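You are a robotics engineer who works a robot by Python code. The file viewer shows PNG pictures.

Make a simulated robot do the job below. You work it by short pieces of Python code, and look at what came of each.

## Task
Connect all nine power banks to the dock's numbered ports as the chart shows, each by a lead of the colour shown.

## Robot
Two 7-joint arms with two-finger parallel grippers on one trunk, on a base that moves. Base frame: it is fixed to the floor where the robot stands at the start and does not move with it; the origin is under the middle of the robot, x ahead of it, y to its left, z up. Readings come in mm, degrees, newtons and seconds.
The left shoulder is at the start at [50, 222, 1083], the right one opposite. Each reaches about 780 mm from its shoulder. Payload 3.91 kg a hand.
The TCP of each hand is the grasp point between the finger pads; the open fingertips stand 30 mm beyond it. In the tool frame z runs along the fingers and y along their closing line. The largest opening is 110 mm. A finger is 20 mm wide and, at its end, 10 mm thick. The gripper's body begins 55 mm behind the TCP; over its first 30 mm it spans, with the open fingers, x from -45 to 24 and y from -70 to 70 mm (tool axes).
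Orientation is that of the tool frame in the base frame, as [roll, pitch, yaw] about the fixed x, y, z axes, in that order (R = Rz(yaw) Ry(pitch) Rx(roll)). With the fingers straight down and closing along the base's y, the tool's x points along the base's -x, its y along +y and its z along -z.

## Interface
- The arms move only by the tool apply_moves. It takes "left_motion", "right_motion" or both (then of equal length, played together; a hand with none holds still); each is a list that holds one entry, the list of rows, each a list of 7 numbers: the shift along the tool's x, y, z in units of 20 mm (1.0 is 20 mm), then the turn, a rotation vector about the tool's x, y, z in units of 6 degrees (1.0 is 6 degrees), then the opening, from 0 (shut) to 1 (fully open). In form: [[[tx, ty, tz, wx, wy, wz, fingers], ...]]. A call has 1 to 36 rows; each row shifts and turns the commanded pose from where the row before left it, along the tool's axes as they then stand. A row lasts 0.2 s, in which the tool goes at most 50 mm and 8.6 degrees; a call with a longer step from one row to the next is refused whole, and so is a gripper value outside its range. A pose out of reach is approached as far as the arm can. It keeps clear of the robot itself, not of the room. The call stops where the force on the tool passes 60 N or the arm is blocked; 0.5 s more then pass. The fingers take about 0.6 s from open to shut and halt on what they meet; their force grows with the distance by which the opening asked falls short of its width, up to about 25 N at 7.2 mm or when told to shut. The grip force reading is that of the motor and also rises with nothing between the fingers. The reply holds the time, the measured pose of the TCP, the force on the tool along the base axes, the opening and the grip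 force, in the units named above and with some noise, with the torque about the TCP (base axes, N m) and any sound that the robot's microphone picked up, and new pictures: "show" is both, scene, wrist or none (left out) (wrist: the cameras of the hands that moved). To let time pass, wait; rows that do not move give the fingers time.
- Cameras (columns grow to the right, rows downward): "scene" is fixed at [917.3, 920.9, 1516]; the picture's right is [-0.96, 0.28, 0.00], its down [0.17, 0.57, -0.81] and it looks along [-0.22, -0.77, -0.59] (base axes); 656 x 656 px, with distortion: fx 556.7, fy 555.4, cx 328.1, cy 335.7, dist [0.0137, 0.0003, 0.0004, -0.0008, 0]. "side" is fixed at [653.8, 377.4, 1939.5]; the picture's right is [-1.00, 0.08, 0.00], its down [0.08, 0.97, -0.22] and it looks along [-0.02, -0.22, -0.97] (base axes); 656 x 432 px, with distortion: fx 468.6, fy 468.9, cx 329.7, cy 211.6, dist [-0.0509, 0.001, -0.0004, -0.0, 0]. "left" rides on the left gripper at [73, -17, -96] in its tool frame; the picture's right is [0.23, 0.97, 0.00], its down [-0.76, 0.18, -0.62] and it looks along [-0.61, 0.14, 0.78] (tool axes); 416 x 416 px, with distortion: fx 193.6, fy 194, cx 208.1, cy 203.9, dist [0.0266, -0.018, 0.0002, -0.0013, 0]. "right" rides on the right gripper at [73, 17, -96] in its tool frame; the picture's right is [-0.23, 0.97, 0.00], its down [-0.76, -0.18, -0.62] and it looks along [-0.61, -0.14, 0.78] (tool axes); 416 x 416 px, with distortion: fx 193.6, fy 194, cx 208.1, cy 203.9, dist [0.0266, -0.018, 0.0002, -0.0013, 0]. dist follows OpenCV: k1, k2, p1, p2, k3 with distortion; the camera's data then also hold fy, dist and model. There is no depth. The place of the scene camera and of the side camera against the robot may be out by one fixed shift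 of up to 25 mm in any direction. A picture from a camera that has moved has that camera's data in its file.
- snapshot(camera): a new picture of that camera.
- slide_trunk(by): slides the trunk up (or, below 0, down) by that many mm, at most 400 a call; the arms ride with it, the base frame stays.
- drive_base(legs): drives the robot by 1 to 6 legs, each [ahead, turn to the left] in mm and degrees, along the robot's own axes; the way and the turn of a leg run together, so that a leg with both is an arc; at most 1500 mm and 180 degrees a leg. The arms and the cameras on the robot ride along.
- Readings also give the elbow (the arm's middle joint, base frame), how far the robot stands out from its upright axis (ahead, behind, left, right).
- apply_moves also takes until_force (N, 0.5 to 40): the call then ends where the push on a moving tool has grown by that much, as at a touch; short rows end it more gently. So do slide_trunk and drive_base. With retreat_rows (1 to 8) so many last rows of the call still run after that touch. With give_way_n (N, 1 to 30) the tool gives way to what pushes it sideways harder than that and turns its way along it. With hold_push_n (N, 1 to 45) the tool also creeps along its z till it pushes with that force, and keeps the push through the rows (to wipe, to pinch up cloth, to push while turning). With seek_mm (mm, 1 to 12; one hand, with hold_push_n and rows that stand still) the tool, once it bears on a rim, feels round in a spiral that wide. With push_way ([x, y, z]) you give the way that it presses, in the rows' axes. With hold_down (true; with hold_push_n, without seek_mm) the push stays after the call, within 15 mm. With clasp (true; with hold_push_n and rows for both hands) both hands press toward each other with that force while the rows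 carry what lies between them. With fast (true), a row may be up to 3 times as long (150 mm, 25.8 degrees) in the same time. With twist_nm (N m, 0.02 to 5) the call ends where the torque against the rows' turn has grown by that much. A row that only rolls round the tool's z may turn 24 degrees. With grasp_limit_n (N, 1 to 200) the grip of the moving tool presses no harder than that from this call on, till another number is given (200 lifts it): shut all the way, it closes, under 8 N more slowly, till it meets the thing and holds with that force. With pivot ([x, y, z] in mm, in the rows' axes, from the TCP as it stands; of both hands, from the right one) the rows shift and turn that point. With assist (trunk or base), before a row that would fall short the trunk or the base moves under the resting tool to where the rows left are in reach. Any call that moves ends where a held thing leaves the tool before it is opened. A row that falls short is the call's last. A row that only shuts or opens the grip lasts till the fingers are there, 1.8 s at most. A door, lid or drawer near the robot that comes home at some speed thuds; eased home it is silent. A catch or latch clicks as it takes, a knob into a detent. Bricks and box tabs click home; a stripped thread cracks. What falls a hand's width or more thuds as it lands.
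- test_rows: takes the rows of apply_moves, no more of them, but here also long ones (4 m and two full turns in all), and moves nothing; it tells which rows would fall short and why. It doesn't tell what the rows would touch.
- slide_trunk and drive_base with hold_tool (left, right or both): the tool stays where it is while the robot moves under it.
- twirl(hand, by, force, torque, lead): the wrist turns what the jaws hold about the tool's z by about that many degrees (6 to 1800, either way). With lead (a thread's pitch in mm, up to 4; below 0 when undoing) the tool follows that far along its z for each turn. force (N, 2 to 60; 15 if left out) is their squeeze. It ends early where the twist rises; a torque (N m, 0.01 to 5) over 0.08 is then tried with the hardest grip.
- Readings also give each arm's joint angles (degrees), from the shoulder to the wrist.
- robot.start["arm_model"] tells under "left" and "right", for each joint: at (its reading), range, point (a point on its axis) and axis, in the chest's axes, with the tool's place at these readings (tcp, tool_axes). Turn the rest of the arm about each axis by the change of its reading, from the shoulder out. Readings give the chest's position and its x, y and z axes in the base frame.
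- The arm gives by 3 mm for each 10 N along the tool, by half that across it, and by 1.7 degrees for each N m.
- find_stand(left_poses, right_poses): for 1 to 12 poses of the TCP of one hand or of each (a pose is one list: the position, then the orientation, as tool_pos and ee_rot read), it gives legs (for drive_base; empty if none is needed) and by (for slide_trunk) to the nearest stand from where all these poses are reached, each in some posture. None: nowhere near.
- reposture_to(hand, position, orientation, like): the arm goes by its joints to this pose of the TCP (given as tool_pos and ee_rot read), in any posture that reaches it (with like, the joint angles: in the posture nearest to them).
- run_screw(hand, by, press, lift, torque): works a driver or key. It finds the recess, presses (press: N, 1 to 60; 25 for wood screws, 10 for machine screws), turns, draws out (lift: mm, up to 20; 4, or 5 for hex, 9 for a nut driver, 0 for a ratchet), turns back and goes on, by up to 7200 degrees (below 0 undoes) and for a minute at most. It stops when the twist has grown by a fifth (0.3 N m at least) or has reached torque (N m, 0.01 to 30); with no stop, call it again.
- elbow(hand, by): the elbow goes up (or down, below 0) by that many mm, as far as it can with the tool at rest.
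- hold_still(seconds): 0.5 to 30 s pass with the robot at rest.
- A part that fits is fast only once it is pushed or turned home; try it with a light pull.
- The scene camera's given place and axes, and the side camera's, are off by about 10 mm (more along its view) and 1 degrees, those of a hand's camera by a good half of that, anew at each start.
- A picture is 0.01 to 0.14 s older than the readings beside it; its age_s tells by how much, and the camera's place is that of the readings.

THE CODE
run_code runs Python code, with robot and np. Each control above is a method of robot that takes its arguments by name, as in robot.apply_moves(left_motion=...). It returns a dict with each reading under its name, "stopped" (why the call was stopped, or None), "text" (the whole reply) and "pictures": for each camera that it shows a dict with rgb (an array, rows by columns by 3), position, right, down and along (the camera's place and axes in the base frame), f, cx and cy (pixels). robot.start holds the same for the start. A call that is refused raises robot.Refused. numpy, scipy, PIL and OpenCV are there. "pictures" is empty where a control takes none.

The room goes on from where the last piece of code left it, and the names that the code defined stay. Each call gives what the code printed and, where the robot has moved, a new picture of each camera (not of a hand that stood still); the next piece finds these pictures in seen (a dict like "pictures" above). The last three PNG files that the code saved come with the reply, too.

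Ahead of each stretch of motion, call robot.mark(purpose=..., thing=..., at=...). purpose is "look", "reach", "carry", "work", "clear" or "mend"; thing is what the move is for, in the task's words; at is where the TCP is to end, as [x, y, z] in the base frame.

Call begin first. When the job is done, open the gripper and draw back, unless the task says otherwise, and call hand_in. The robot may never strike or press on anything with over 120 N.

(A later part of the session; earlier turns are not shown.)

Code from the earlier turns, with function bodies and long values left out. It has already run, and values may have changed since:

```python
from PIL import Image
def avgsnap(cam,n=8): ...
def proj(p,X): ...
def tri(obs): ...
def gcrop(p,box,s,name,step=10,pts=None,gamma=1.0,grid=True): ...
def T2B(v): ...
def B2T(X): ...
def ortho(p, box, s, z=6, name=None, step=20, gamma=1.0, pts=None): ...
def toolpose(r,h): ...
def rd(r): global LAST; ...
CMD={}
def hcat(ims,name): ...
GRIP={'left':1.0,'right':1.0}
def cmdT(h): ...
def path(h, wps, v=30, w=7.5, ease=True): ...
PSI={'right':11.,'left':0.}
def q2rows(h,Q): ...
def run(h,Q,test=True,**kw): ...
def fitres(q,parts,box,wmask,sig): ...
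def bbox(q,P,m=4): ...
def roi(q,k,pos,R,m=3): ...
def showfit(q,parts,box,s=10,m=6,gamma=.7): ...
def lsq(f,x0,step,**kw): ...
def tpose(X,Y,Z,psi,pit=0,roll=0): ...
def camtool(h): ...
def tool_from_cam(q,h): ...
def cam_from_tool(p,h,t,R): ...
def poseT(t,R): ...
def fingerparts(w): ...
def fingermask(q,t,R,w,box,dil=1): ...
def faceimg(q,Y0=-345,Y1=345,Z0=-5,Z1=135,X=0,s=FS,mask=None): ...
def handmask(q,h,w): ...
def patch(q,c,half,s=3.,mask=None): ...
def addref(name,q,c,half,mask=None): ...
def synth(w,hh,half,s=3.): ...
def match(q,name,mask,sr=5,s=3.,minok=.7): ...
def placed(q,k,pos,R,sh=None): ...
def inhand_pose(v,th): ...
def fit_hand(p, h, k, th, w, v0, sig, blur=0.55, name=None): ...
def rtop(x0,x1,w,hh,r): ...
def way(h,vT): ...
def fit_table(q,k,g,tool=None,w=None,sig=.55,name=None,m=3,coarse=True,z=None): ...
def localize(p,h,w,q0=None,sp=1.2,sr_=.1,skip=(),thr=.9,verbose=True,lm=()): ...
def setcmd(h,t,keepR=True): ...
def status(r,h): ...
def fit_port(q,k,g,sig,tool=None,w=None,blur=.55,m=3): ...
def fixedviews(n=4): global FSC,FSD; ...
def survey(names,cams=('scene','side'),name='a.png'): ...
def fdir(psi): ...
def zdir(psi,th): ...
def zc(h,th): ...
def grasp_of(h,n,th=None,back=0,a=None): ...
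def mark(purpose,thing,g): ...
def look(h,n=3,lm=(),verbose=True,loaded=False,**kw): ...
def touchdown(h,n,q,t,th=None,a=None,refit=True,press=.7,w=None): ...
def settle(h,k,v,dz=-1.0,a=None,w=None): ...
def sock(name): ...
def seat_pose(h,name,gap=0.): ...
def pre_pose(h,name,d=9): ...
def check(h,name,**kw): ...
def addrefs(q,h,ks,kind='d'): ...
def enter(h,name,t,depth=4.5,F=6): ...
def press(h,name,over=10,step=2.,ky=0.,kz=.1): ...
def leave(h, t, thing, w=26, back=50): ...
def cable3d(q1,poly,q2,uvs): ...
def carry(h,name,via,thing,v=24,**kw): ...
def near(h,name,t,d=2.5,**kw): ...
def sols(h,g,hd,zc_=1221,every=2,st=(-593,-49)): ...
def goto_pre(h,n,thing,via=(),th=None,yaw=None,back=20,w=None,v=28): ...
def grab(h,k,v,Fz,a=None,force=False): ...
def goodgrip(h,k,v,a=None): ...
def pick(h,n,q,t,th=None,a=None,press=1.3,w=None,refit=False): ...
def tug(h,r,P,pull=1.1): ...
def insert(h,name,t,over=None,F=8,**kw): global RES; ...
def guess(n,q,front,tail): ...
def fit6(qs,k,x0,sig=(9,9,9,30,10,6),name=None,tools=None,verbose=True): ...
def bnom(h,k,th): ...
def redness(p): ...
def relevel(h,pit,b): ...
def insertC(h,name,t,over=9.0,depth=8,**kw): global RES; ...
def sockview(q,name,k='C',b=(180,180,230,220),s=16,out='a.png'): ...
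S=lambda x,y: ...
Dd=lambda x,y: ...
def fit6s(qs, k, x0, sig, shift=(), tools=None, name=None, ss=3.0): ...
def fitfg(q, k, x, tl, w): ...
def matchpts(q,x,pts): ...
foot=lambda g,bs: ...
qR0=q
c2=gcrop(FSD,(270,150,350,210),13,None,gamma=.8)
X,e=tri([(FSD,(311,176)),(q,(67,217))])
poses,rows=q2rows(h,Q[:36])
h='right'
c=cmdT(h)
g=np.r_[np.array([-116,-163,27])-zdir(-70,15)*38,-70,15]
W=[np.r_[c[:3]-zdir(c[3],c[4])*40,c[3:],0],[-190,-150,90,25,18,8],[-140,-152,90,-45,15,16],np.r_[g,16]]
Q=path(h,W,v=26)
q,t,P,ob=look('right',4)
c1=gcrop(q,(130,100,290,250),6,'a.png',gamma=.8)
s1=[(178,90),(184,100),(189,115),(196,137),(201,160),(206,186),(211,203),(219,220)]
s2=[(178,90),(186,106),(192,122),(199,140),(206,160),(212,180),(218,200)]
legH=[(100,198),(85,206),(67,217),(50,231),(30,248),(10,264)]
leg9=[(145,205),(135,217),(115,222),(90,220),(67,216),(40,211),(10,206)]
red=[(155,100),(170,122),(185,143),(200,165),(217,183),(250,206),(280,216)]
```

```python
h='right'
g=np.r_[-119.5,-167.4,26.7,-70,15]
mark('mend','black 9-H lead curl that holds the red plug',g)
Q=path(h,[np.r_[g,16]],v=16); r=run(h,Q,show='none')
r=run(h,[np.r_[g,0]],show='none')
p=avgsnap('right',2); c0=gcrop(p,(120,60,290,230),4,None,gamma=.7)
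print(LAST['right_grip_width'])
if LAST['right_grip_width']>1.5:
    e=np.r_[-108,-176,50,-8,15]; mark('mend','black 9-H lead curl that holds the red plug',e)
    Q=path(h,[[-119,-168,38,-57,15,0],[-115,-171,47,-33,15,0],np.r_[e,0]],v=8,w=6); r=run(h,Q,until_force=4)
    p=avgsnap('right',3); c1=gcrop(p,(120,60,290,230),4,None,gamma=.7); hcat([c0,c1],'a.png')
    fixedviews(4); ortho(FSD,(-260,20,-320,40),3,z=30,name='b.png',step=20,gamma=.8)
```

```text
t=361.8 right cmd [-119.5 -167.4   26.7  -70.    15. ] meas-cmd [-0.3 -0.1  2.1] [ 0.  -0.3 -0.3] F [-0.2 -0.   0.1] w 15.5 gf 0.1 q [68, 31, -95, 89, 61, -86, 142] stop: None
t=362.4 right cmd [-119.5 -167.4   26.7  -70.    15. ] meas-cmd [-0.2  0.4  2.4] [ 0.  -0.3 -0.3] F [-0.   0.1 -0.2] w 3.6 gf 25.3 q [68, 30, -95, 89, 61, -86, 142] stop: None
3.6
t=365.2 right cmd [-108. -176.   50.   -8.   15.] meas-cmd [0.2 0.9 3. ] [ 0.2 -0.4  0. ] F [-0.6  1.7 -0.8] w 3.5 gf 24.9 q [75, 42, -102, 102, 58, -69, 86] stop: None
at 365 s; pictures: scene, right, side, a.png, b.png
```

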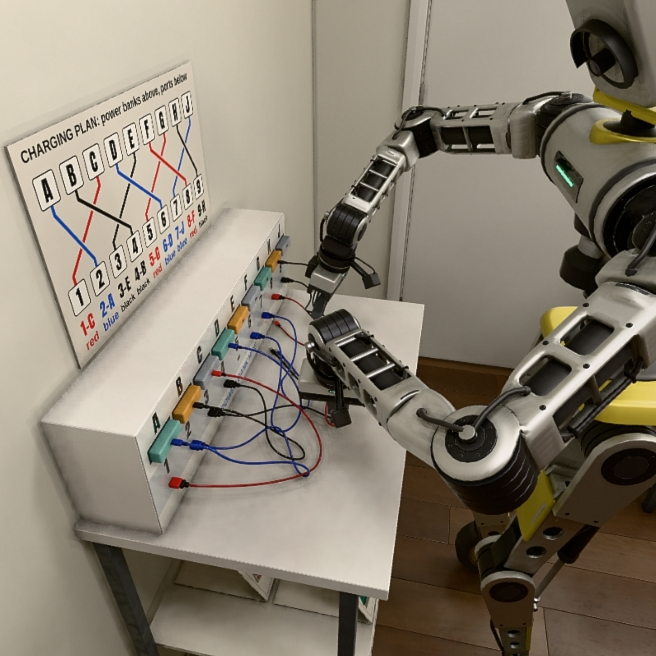

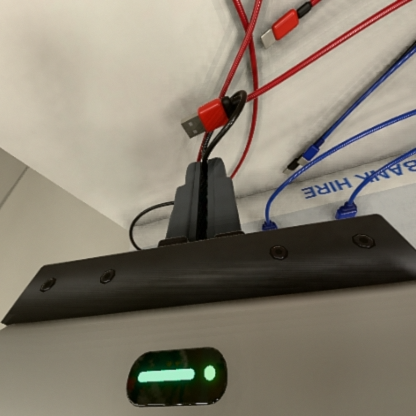

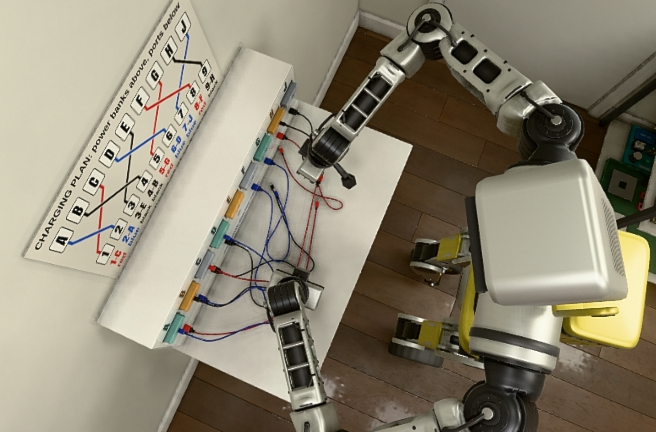

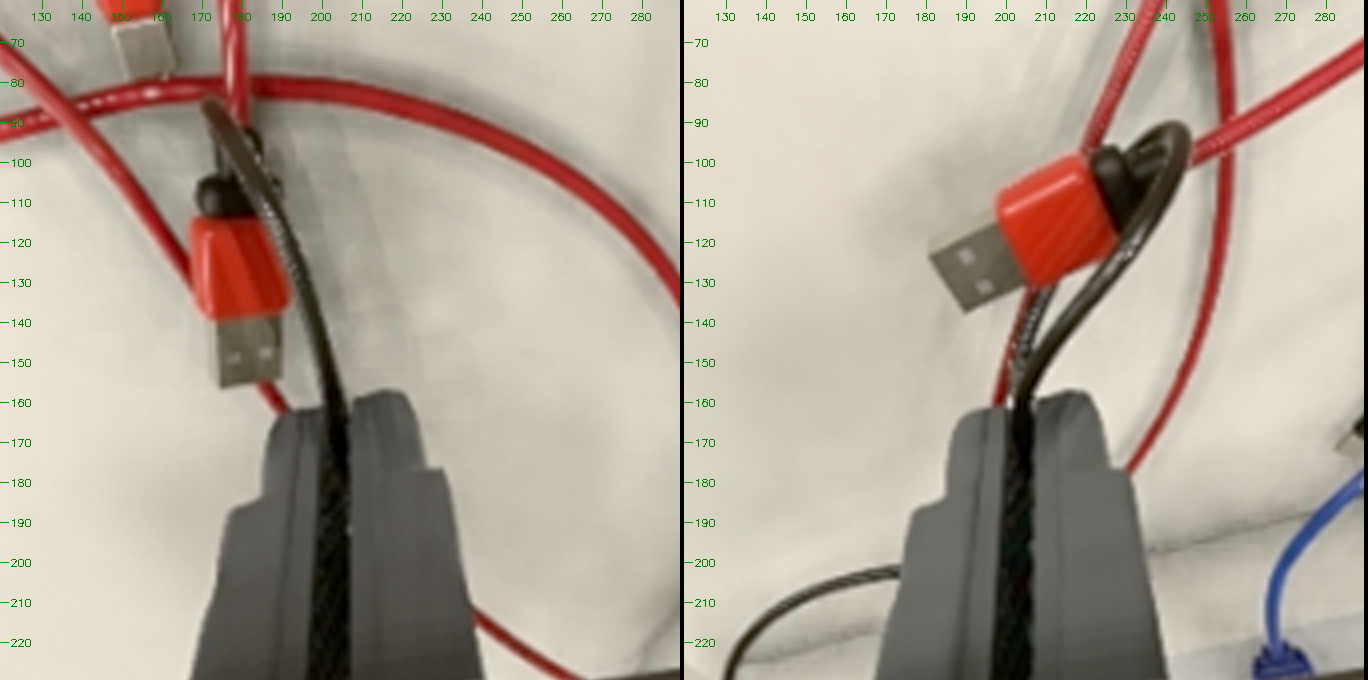

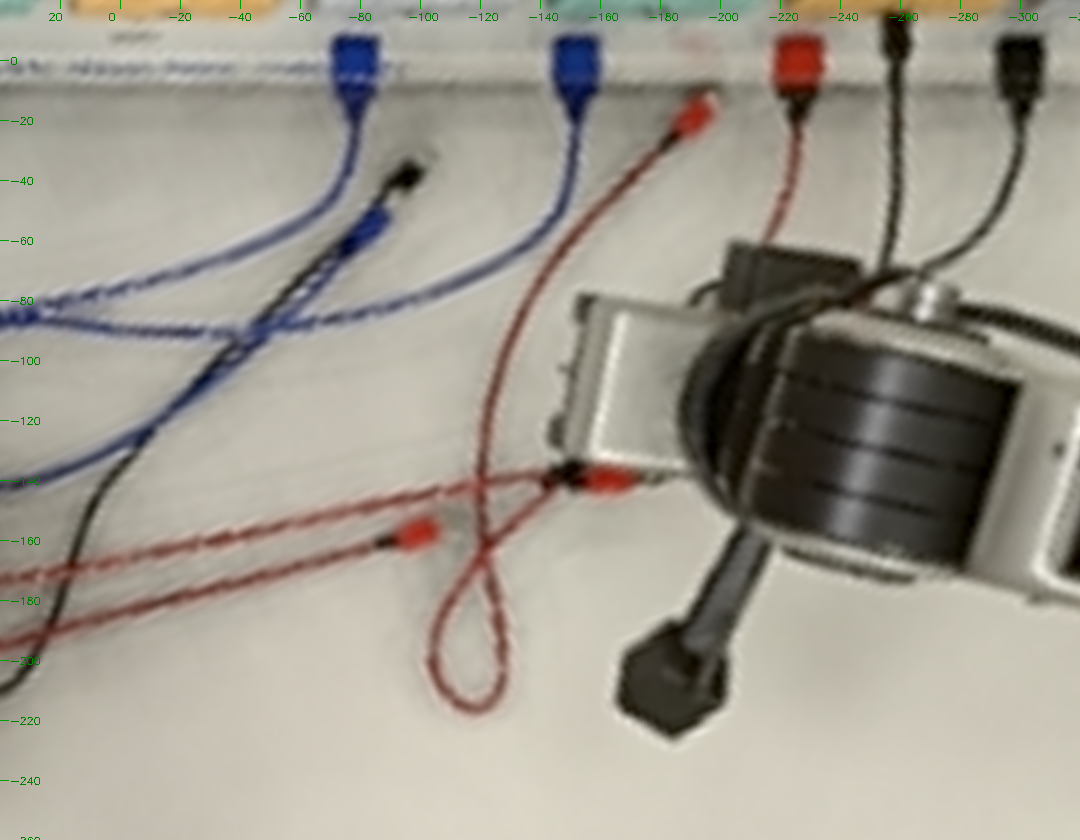

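```python
qR2,t,P,ob=look('right',4)
qL,tl,Pl,ob=look('left',4)
gcrop(qR2,(160,60,290,180),8,'a.png',gamma=.55)
gcrop(qL,(100,0,330,260),4,'b.png',gamma=.7)
print(proj(qL,T2B(np.array([-140,-150,40]))),proj(FSC,T2B(np.array([-140,-150,40]))))
u=proj(FSC,T2B(np.array([-140,-150,40]))); gcrop(FSC,(u[0]-30,u[1]-30,u[0]+30,u[1]+30),12,'c.png',gamma=.7)
```

```text
loc t6(0.91 -0.0 -0.0) | shift [-0.07 -0.01 -0.11] [ 0. -0. -0.]
  tool [-107.3  -176.19   52.7    -8.02   15.41    0.26] cmd [-108. -176.   50.   -8.   15.]
 loc t1(0.92 -0.0 -0.0) t4(0.97 0.1 -0.1) | shift [ 0.94  1.22 -0.89] [ 0.03  0.04 -0.03]
  tool [-203.71   87.53   31.51  -87.79   14.73   -0.11] cmd [-205.   88.   32.  -88.   15.]
[205.25 285.96] [329.98 329.28]
at 365 s; pictures: a.png, b.png, c.png
```

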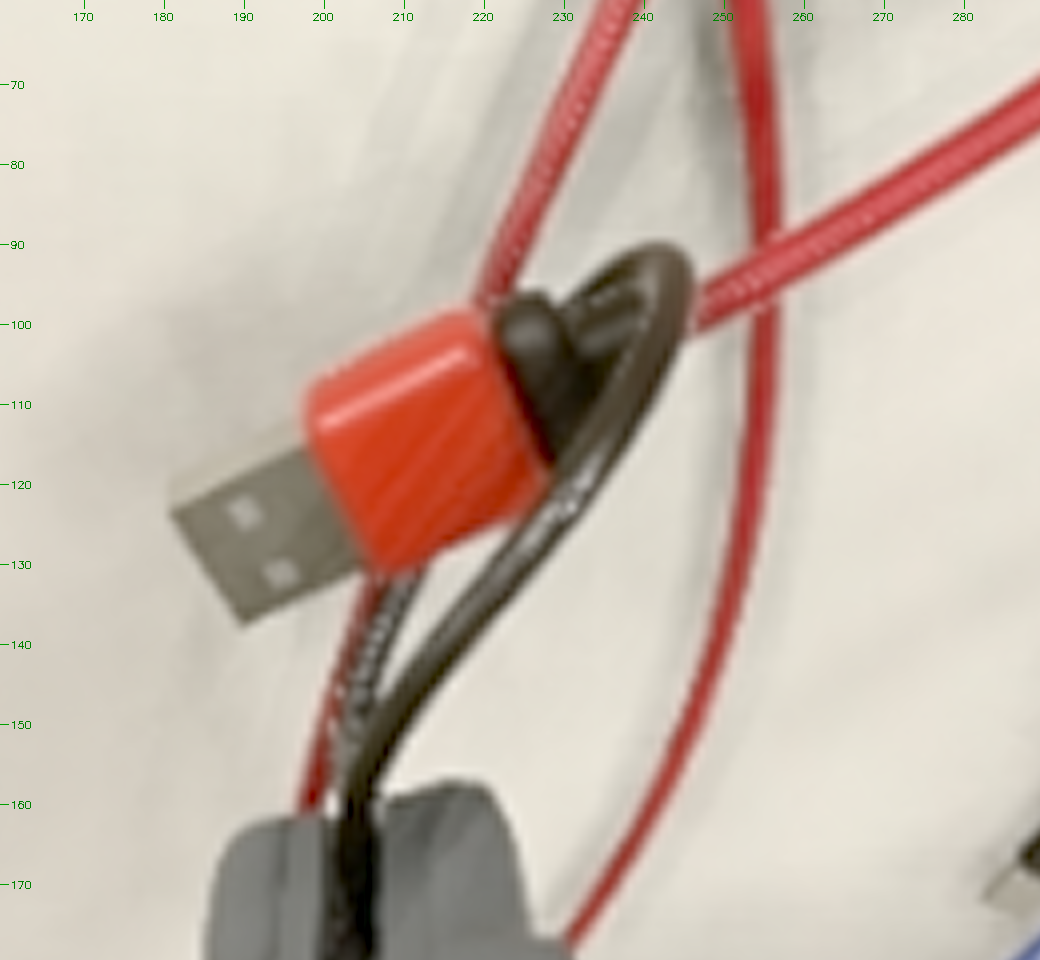

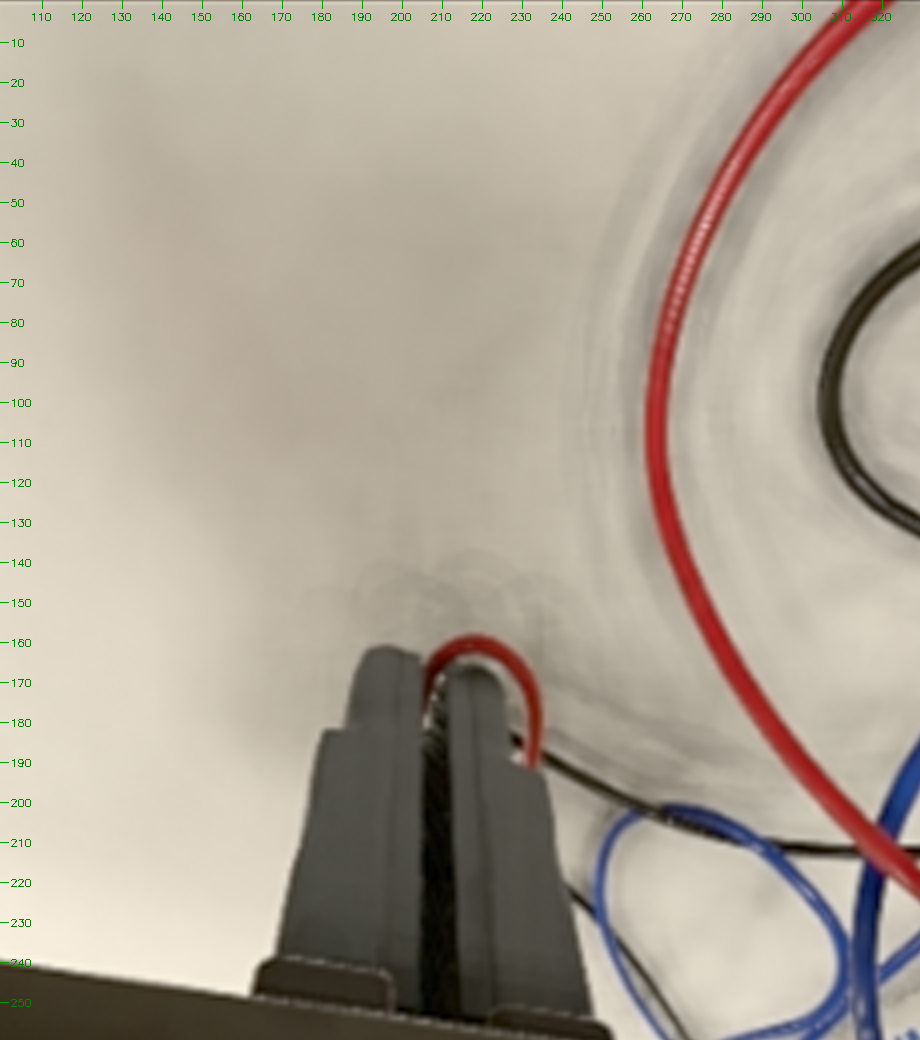

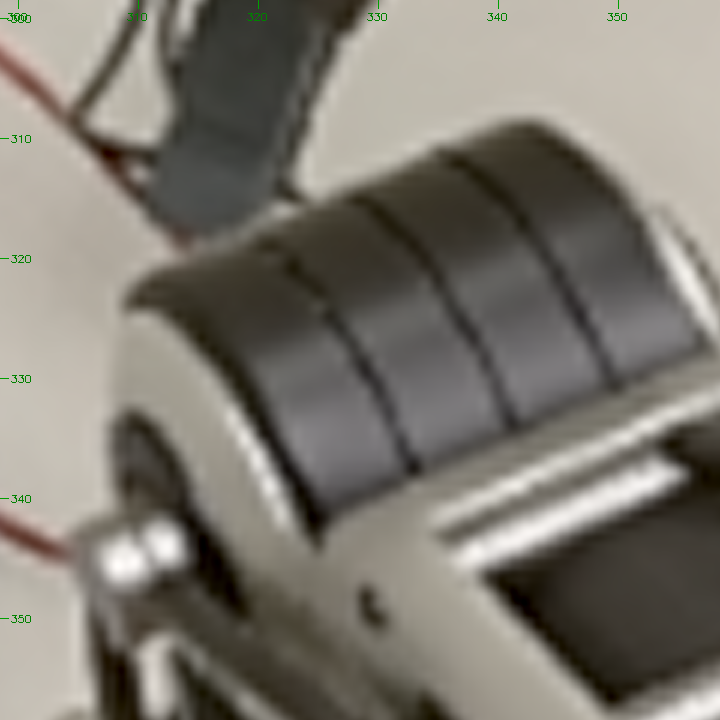

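```python
def resamp(h,Q,n):
    s0=np.r_[cmdT(h),GRIP[h]*110]; s0[3]+=360*np.round((PSI[h]-s0[3])/360); A=np.vstack([s0,Q]); u=np.linspace(0,len(Q),n+1)[1:]
    return np.array([np.interp(u,np.arange(len(A)),A[:,j]) for j in range(6)]).T
def run2(QL,QR,**kw):
    n=max(len(QL),len(QR)); QL=resamp('left',QL,n); QR=resamp('right',QR,n)
    pl,rl=q2rows('left',QL); pr,rr=q2rows('right',QR)
    tr=robot.test_rows(left_motion=[rl],right_motion=[rr])
    if not tr['text'].startswith('every row is in reach'): print('TEST:',tr['text']); return None
    r=rd(robot.apply_moves(left_motion=[rl],right_motion=[rr],**kw))
    for h,rows,Q,ps in (('left',rl,QL,pl),('right',rr,QR,pr)):
        GRIP[h]=rows[-1][6]; PSI[h]=Q[-1,3]; CMD[h]=toolpose(r,h) if r['stopped'] else ps[-1]; status(r,h)
    return r
gl=np.r_[-203,66,36,-88,15]; gr=np.r_[-114,-162,42,-25,15]
mark('mend','red lead caught in the black curl',gl)
r=run2(path('left',[np.r_[gl,0]],v=6),path('right',[np.r_[gr,0]],v=6,w=4),until_force=4)
qR3,t,P,ob=look('right',4)
gcrop(qR3,(140,20,300,180),6,'a.png',gamma=.55)
fixedviews(4); ortho(FSD,(-260,20,-320,140),3,z=20,name='b.png',step=20,gamma=.8)
```

```text
t=366.9 left cmd [-203.   66.   36.  -88.   15.] meas-cmd [-1.  -0.5 -0.8] [0.3 0.1 0.2] F [0.4 0.2 1. ] w 2.6 gf 25.5 q [55, 33, -78, 98, 68, -74, -34] stop: None
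t=366.9 right cmd [-114. -162.   42.  -25.   15.] meas-cmd [-1.7 -0.5  0.9] [ 0.1 -0.6  0.1] F [-0.4 -0.  -0.6] w 3.3 gf 25.0 q [74, 37, -102, 100, 57, -74, 105] stop: None
 loc t6(0.91 0.0 0.0) | shift [0.34 0.08 0.55] [-0.01  0.01  0.01]
  tool [-114.68 -161.72   44.02  -24.96   15.53    0.28] cmd [-114. -162.   42.  -25.   15.]
at 367 s; pictures: scene, right, left, side, a.png, b.png
```

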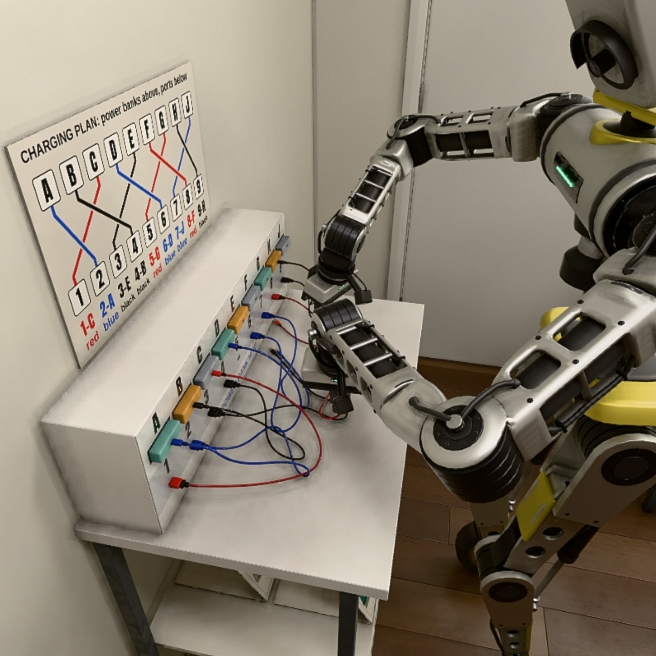

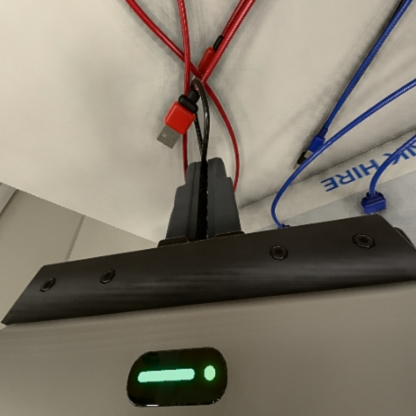

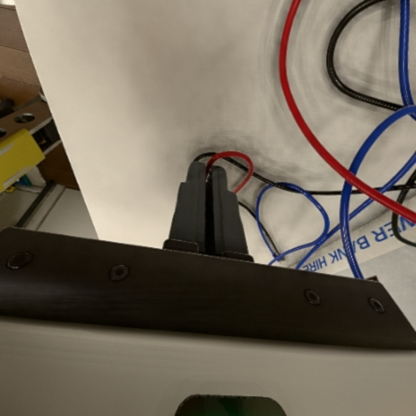

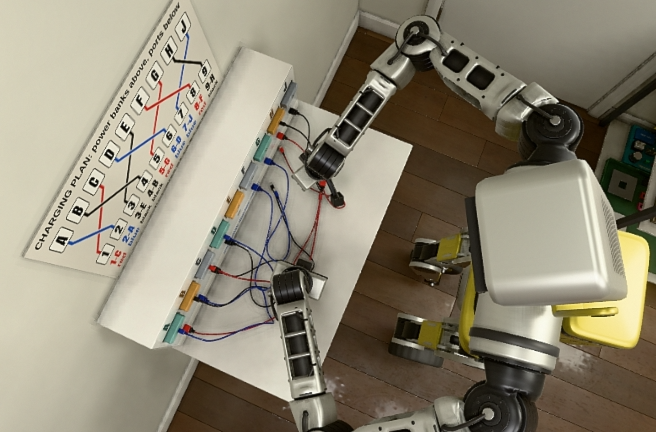

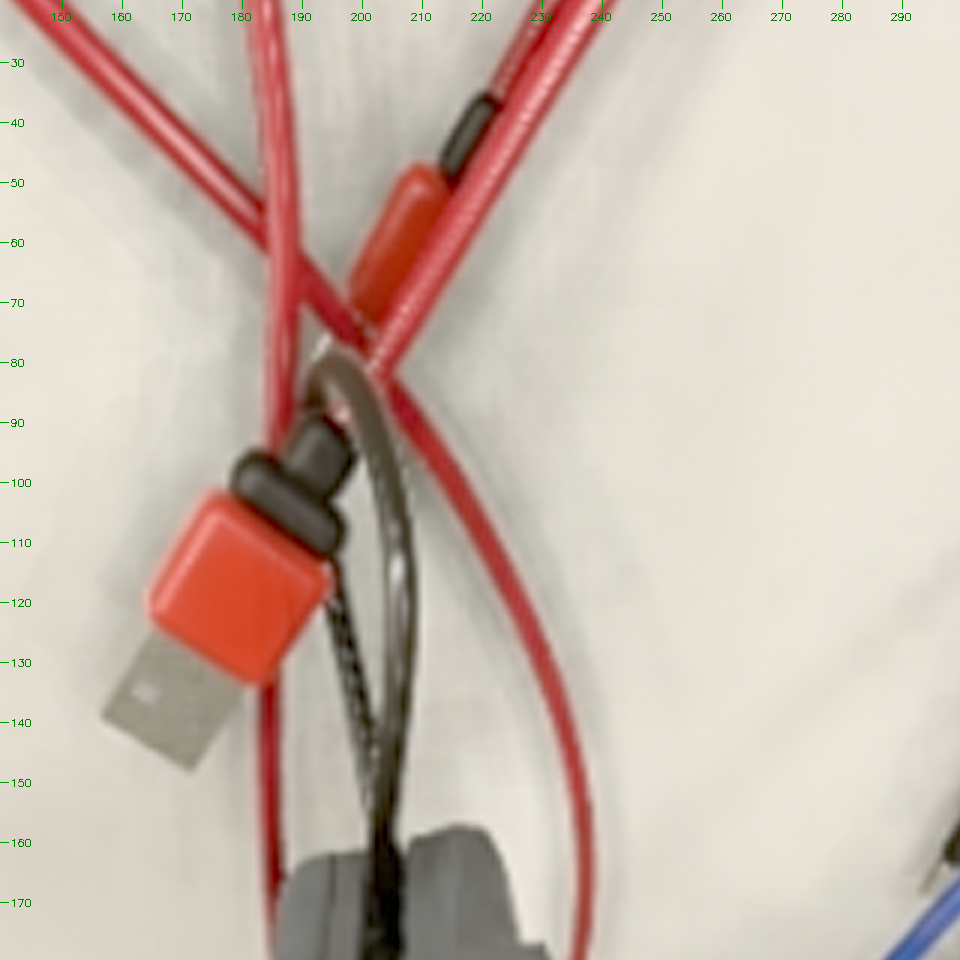

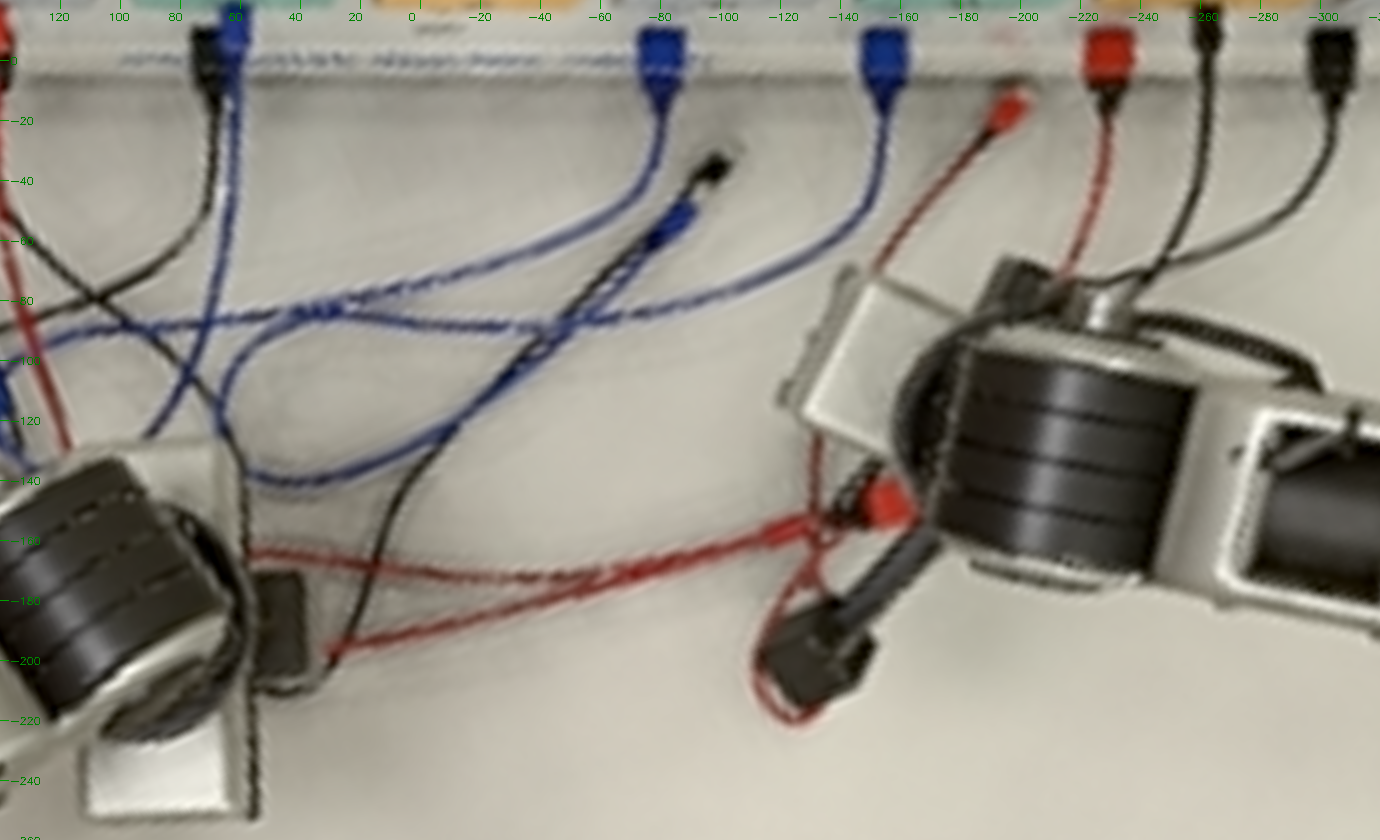

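```python
gl=np.r_[-196,42,40,-88,15]; gr=np.r_[-108,-160,44,18,13]
mark('mend','red lead caught in the black curl',gl)
r=run2(path('left',[np.r_[gl,0]],v=6),path('right',[[-112,-160,43,-10,14,0],np.r_[gr,0]],v=6,w=5),until_force=4)
qR4,t,P,ob=look('right',4)
gcrop(qR4,(140,20,300,180),6,'a.png',gamma=.55)
fixedviews(4); ortho(FSD,(-260,20,-320,140),3,z=20,name='b.png',step=20,gamma=.8)
```

```text
t=369.4 left cmd [-196.   42.   40.  -88.   15.] meas-cmd [ 0.3 -1.4 -1.1] [0.3 0.2 0.2] F [-0.   0.4  0. ] w 2.6 gf 24.7 q [56, 28, -78, 95, 68, -75, -33] stop: None
t=369.4 right cmd [-108. -160.   44.   18.   13.] meas-cmd [ 0.5 -0.2  1.1] [-0.1 -0.6 -0.2] F [ 0.6 -1.1  0. ] w 3.3 gf 24.9 q [77, 42, -105, 100, 63, -61, 58] stop: None
 loc t6(0.91 -0.0 -0.0) | shift [ 0.03 -0.41 -0.23] [ 0.01 -0.01 -0.  ]
  tool [-106.8  -160.14   45.33   17.78   13.52   -0.24] cmd [-108. -160.   44.   18.   13.]
at 369 s; pictures: scene, right, left, side, a.png, b.png
```

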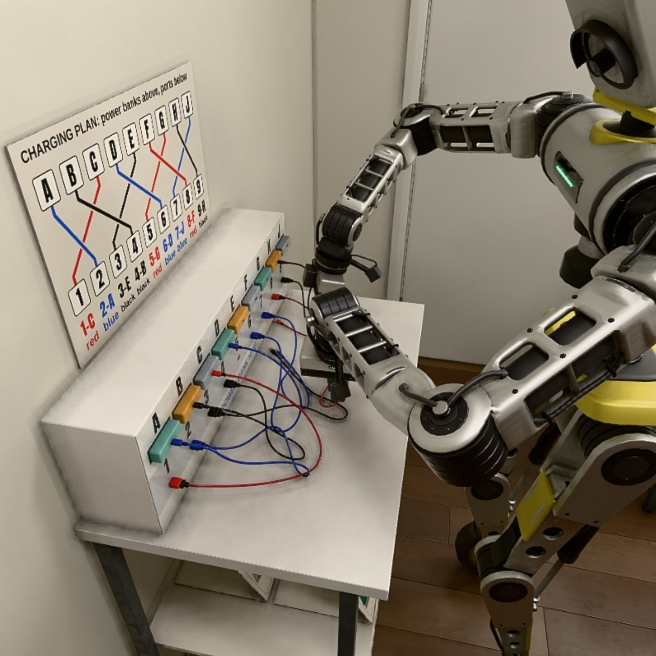

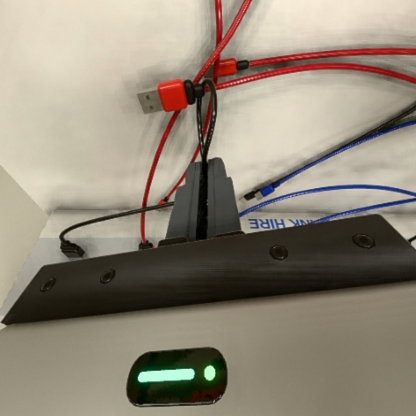

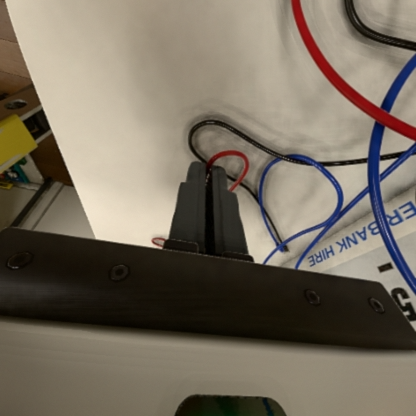

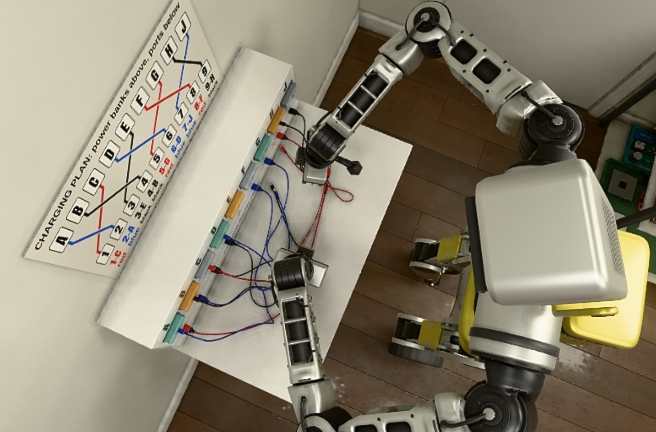

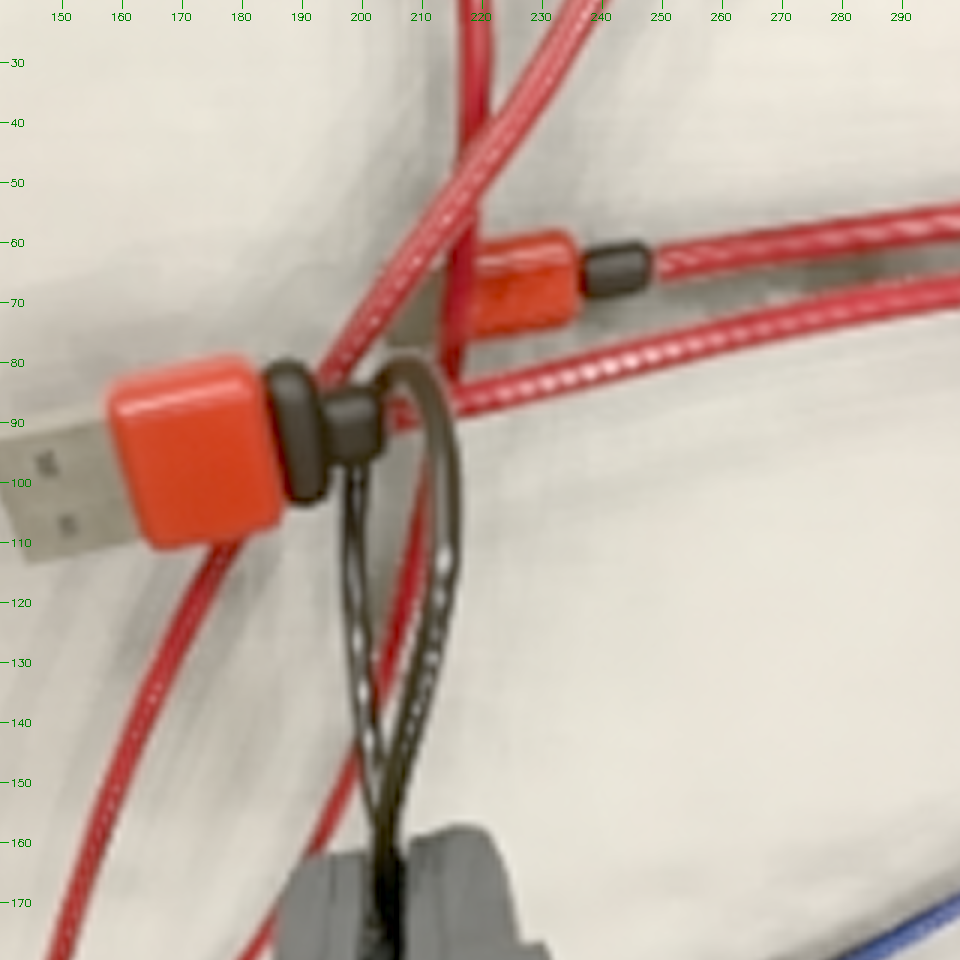

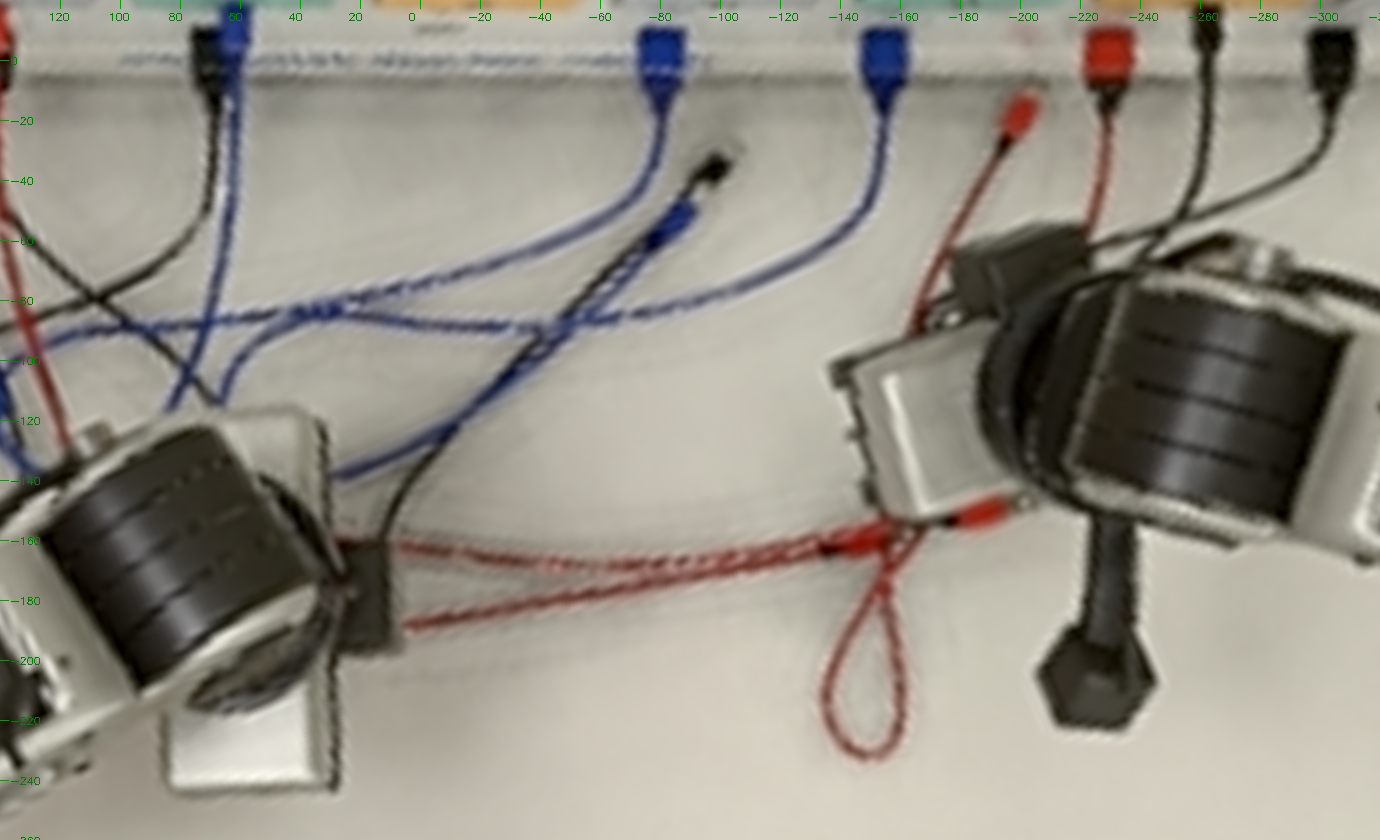

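```python
h='right'; gr=np.r_[-118,-164,24,18,11]
mark('mend','red lead caught in the black curl',gr)
r=run(h,path(h,[[-108,-161,27,18,12,0],np.r_[gr,0]],v=5),until_force=4)
qR5,t,P,ob=look('right',4)
gcrop(qR5,(130,20,290,180),6,'a.png',gamma=.55)
```

```text
t=371.3 right cmd [-118. -164.   24.   18.   11.] meas-cmd [ 0.8 -1.   1.9] [-0.1 -0.7 -0.3] F [ 1.8 -1.3  1.5] w 3.6 gf 25.3 q [75, 42, -106, 99, 63, -60, 57] stop: None
no features
  tool [-117.08 -164.22   26.     17.7    11.66   -0.24] cmd [-118. -164.   24.   18.   11.]
at 371 s; pictures: scene, right, side, a.png
```

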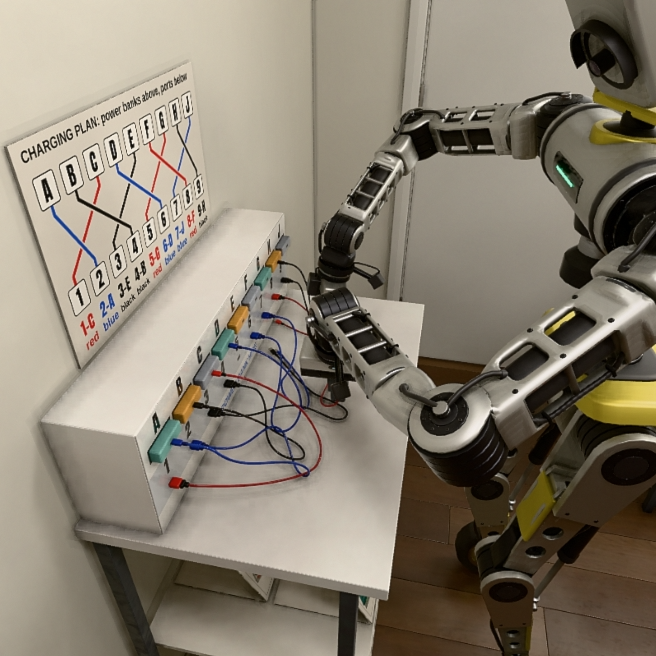

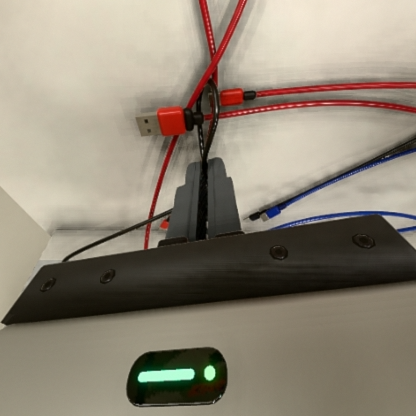

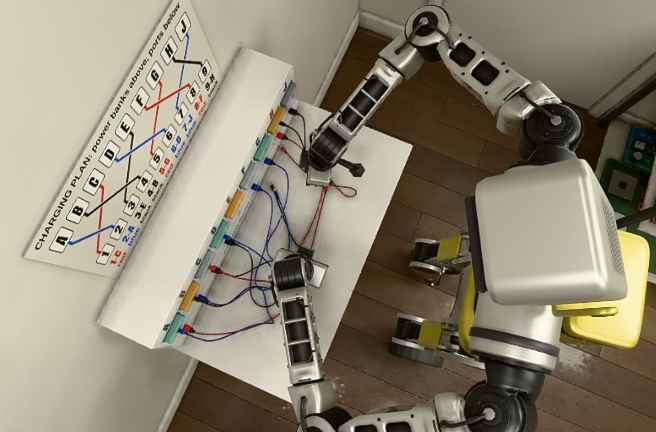

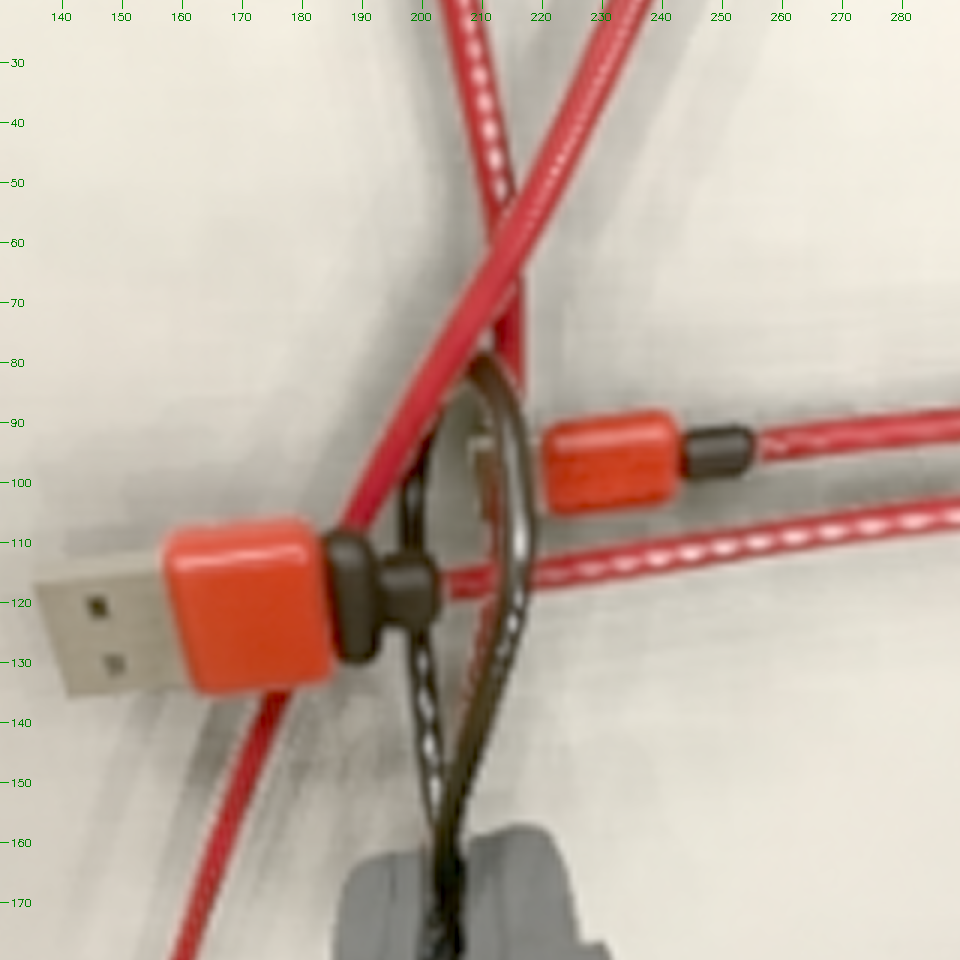

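```python
h='left'; gl=np.r_[-205,108,36,-88,15]
mark('mend','red lead caught in the black curl',gl)
r=run(h,path(h,[np.r_[gl,0]],v=6),until_force=2.5)
p=avgsnap('right',3)
gcrop(p,(130,20,330,180),5,'a.png',gamma=.55)
```

```text
t=374.5 left cmd [-205.  108.   36.  -88.   15.] meas-cmd [-0.  -0.9 -0.4] [0.2 0.1 0.2] F [ 0.1  0.7 -0.5] w 2.6 gf 24.5 q [54, 39, -76, 99, 70, -73, -40] stop: None
at 375 s; pictures: scene, left, side, a.png
```

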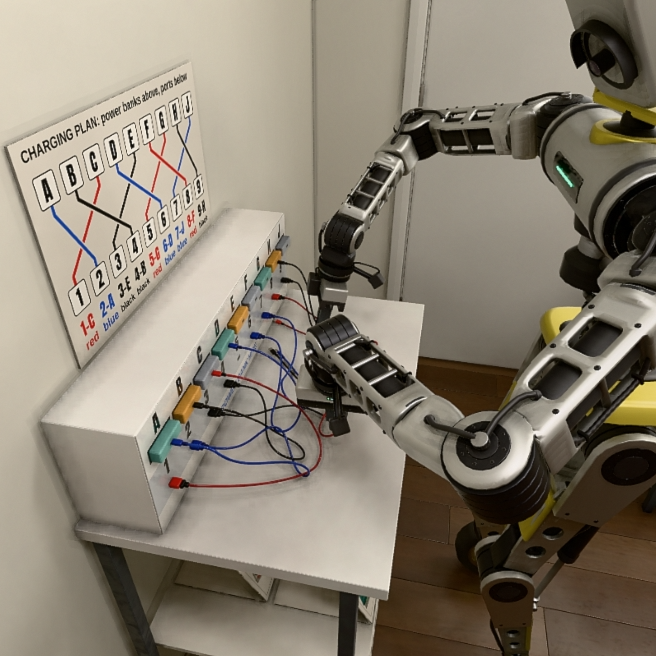

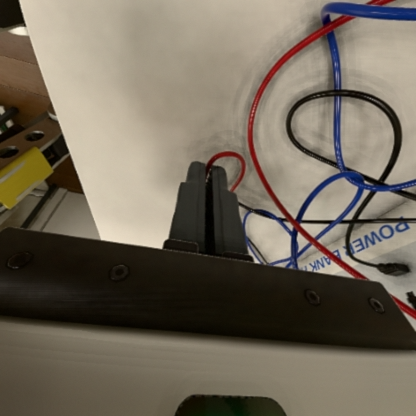

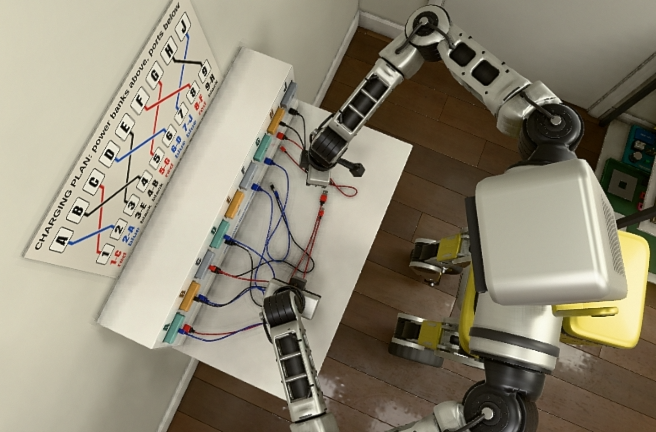

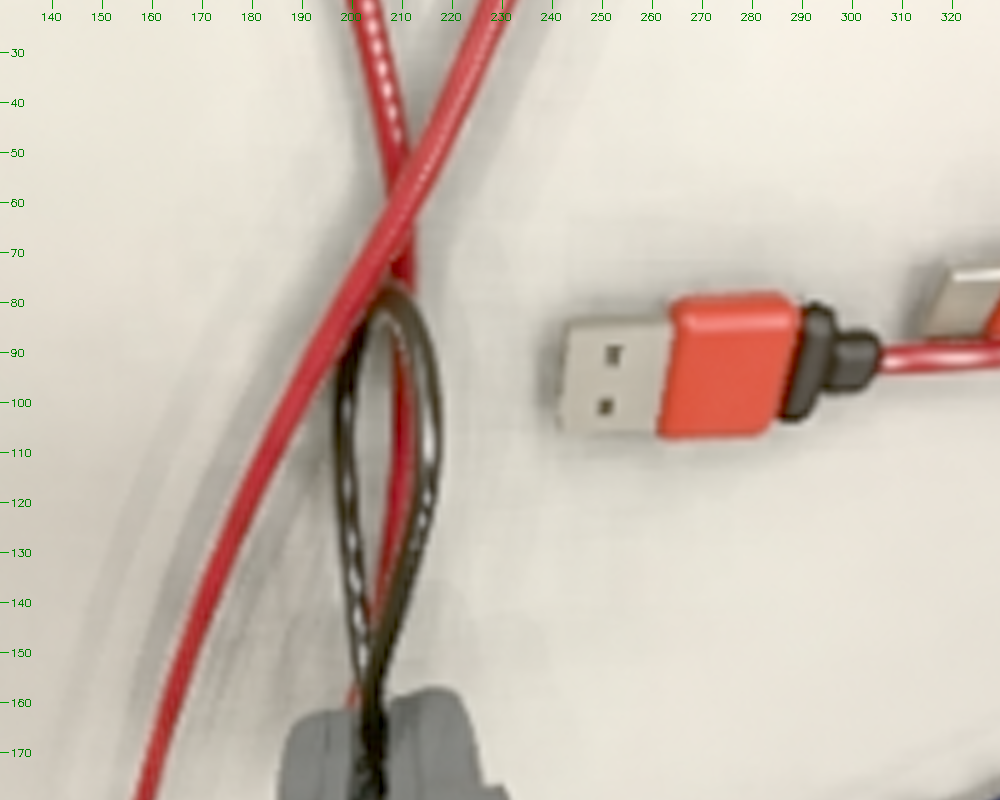

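```python
gl=np.r_[-283,285,24,-98,15]; gr=np.r_[-140,-262,52,18,15]
mark('carry','red lead for 5-G, to the free front strip',gl)
QL=path('left',[[-240,135,34,-97,15,0],[-275,175,28,-104,15,0],np.r_[gl,0]],v=14,w=4)
QR=path('right',[[-115,-172,58,18,13,0],[-130,-215,68,18,15,0],np.r_[gr,0]],v=10)
print(len(QL),len(QR))
r=run2(QL,QR)
fixedviews(4); ortho(FSD,(-340,20,-360,360),2,z=4,name='a.png',step=40,gamma=.8)
```

```text
17 15
t=378.3 left cmd [-283.  285.   24.  -98.   15.] meas-cmd [-1.8 -1.1  0.4] [0.5 0.4 0.3] F [0.3 0.  0.3] w 2.6 gf 25.2 q [46, 68, -74, 104, 84, -66, -74] stop: None
t=378.3 right cmd [-140. -262.   52.   18.   15.] meas-cmd [ 0.6 -0.2  1.9] [ 0.  -0.3  0.1] F [-0.  -0.6  0.5] w 3.3 gf 25.0 q [78, 63, -107, 112, 60, -56, 50] stop: None
at 378 s; pictures: scene, right, left, side, a.png
```

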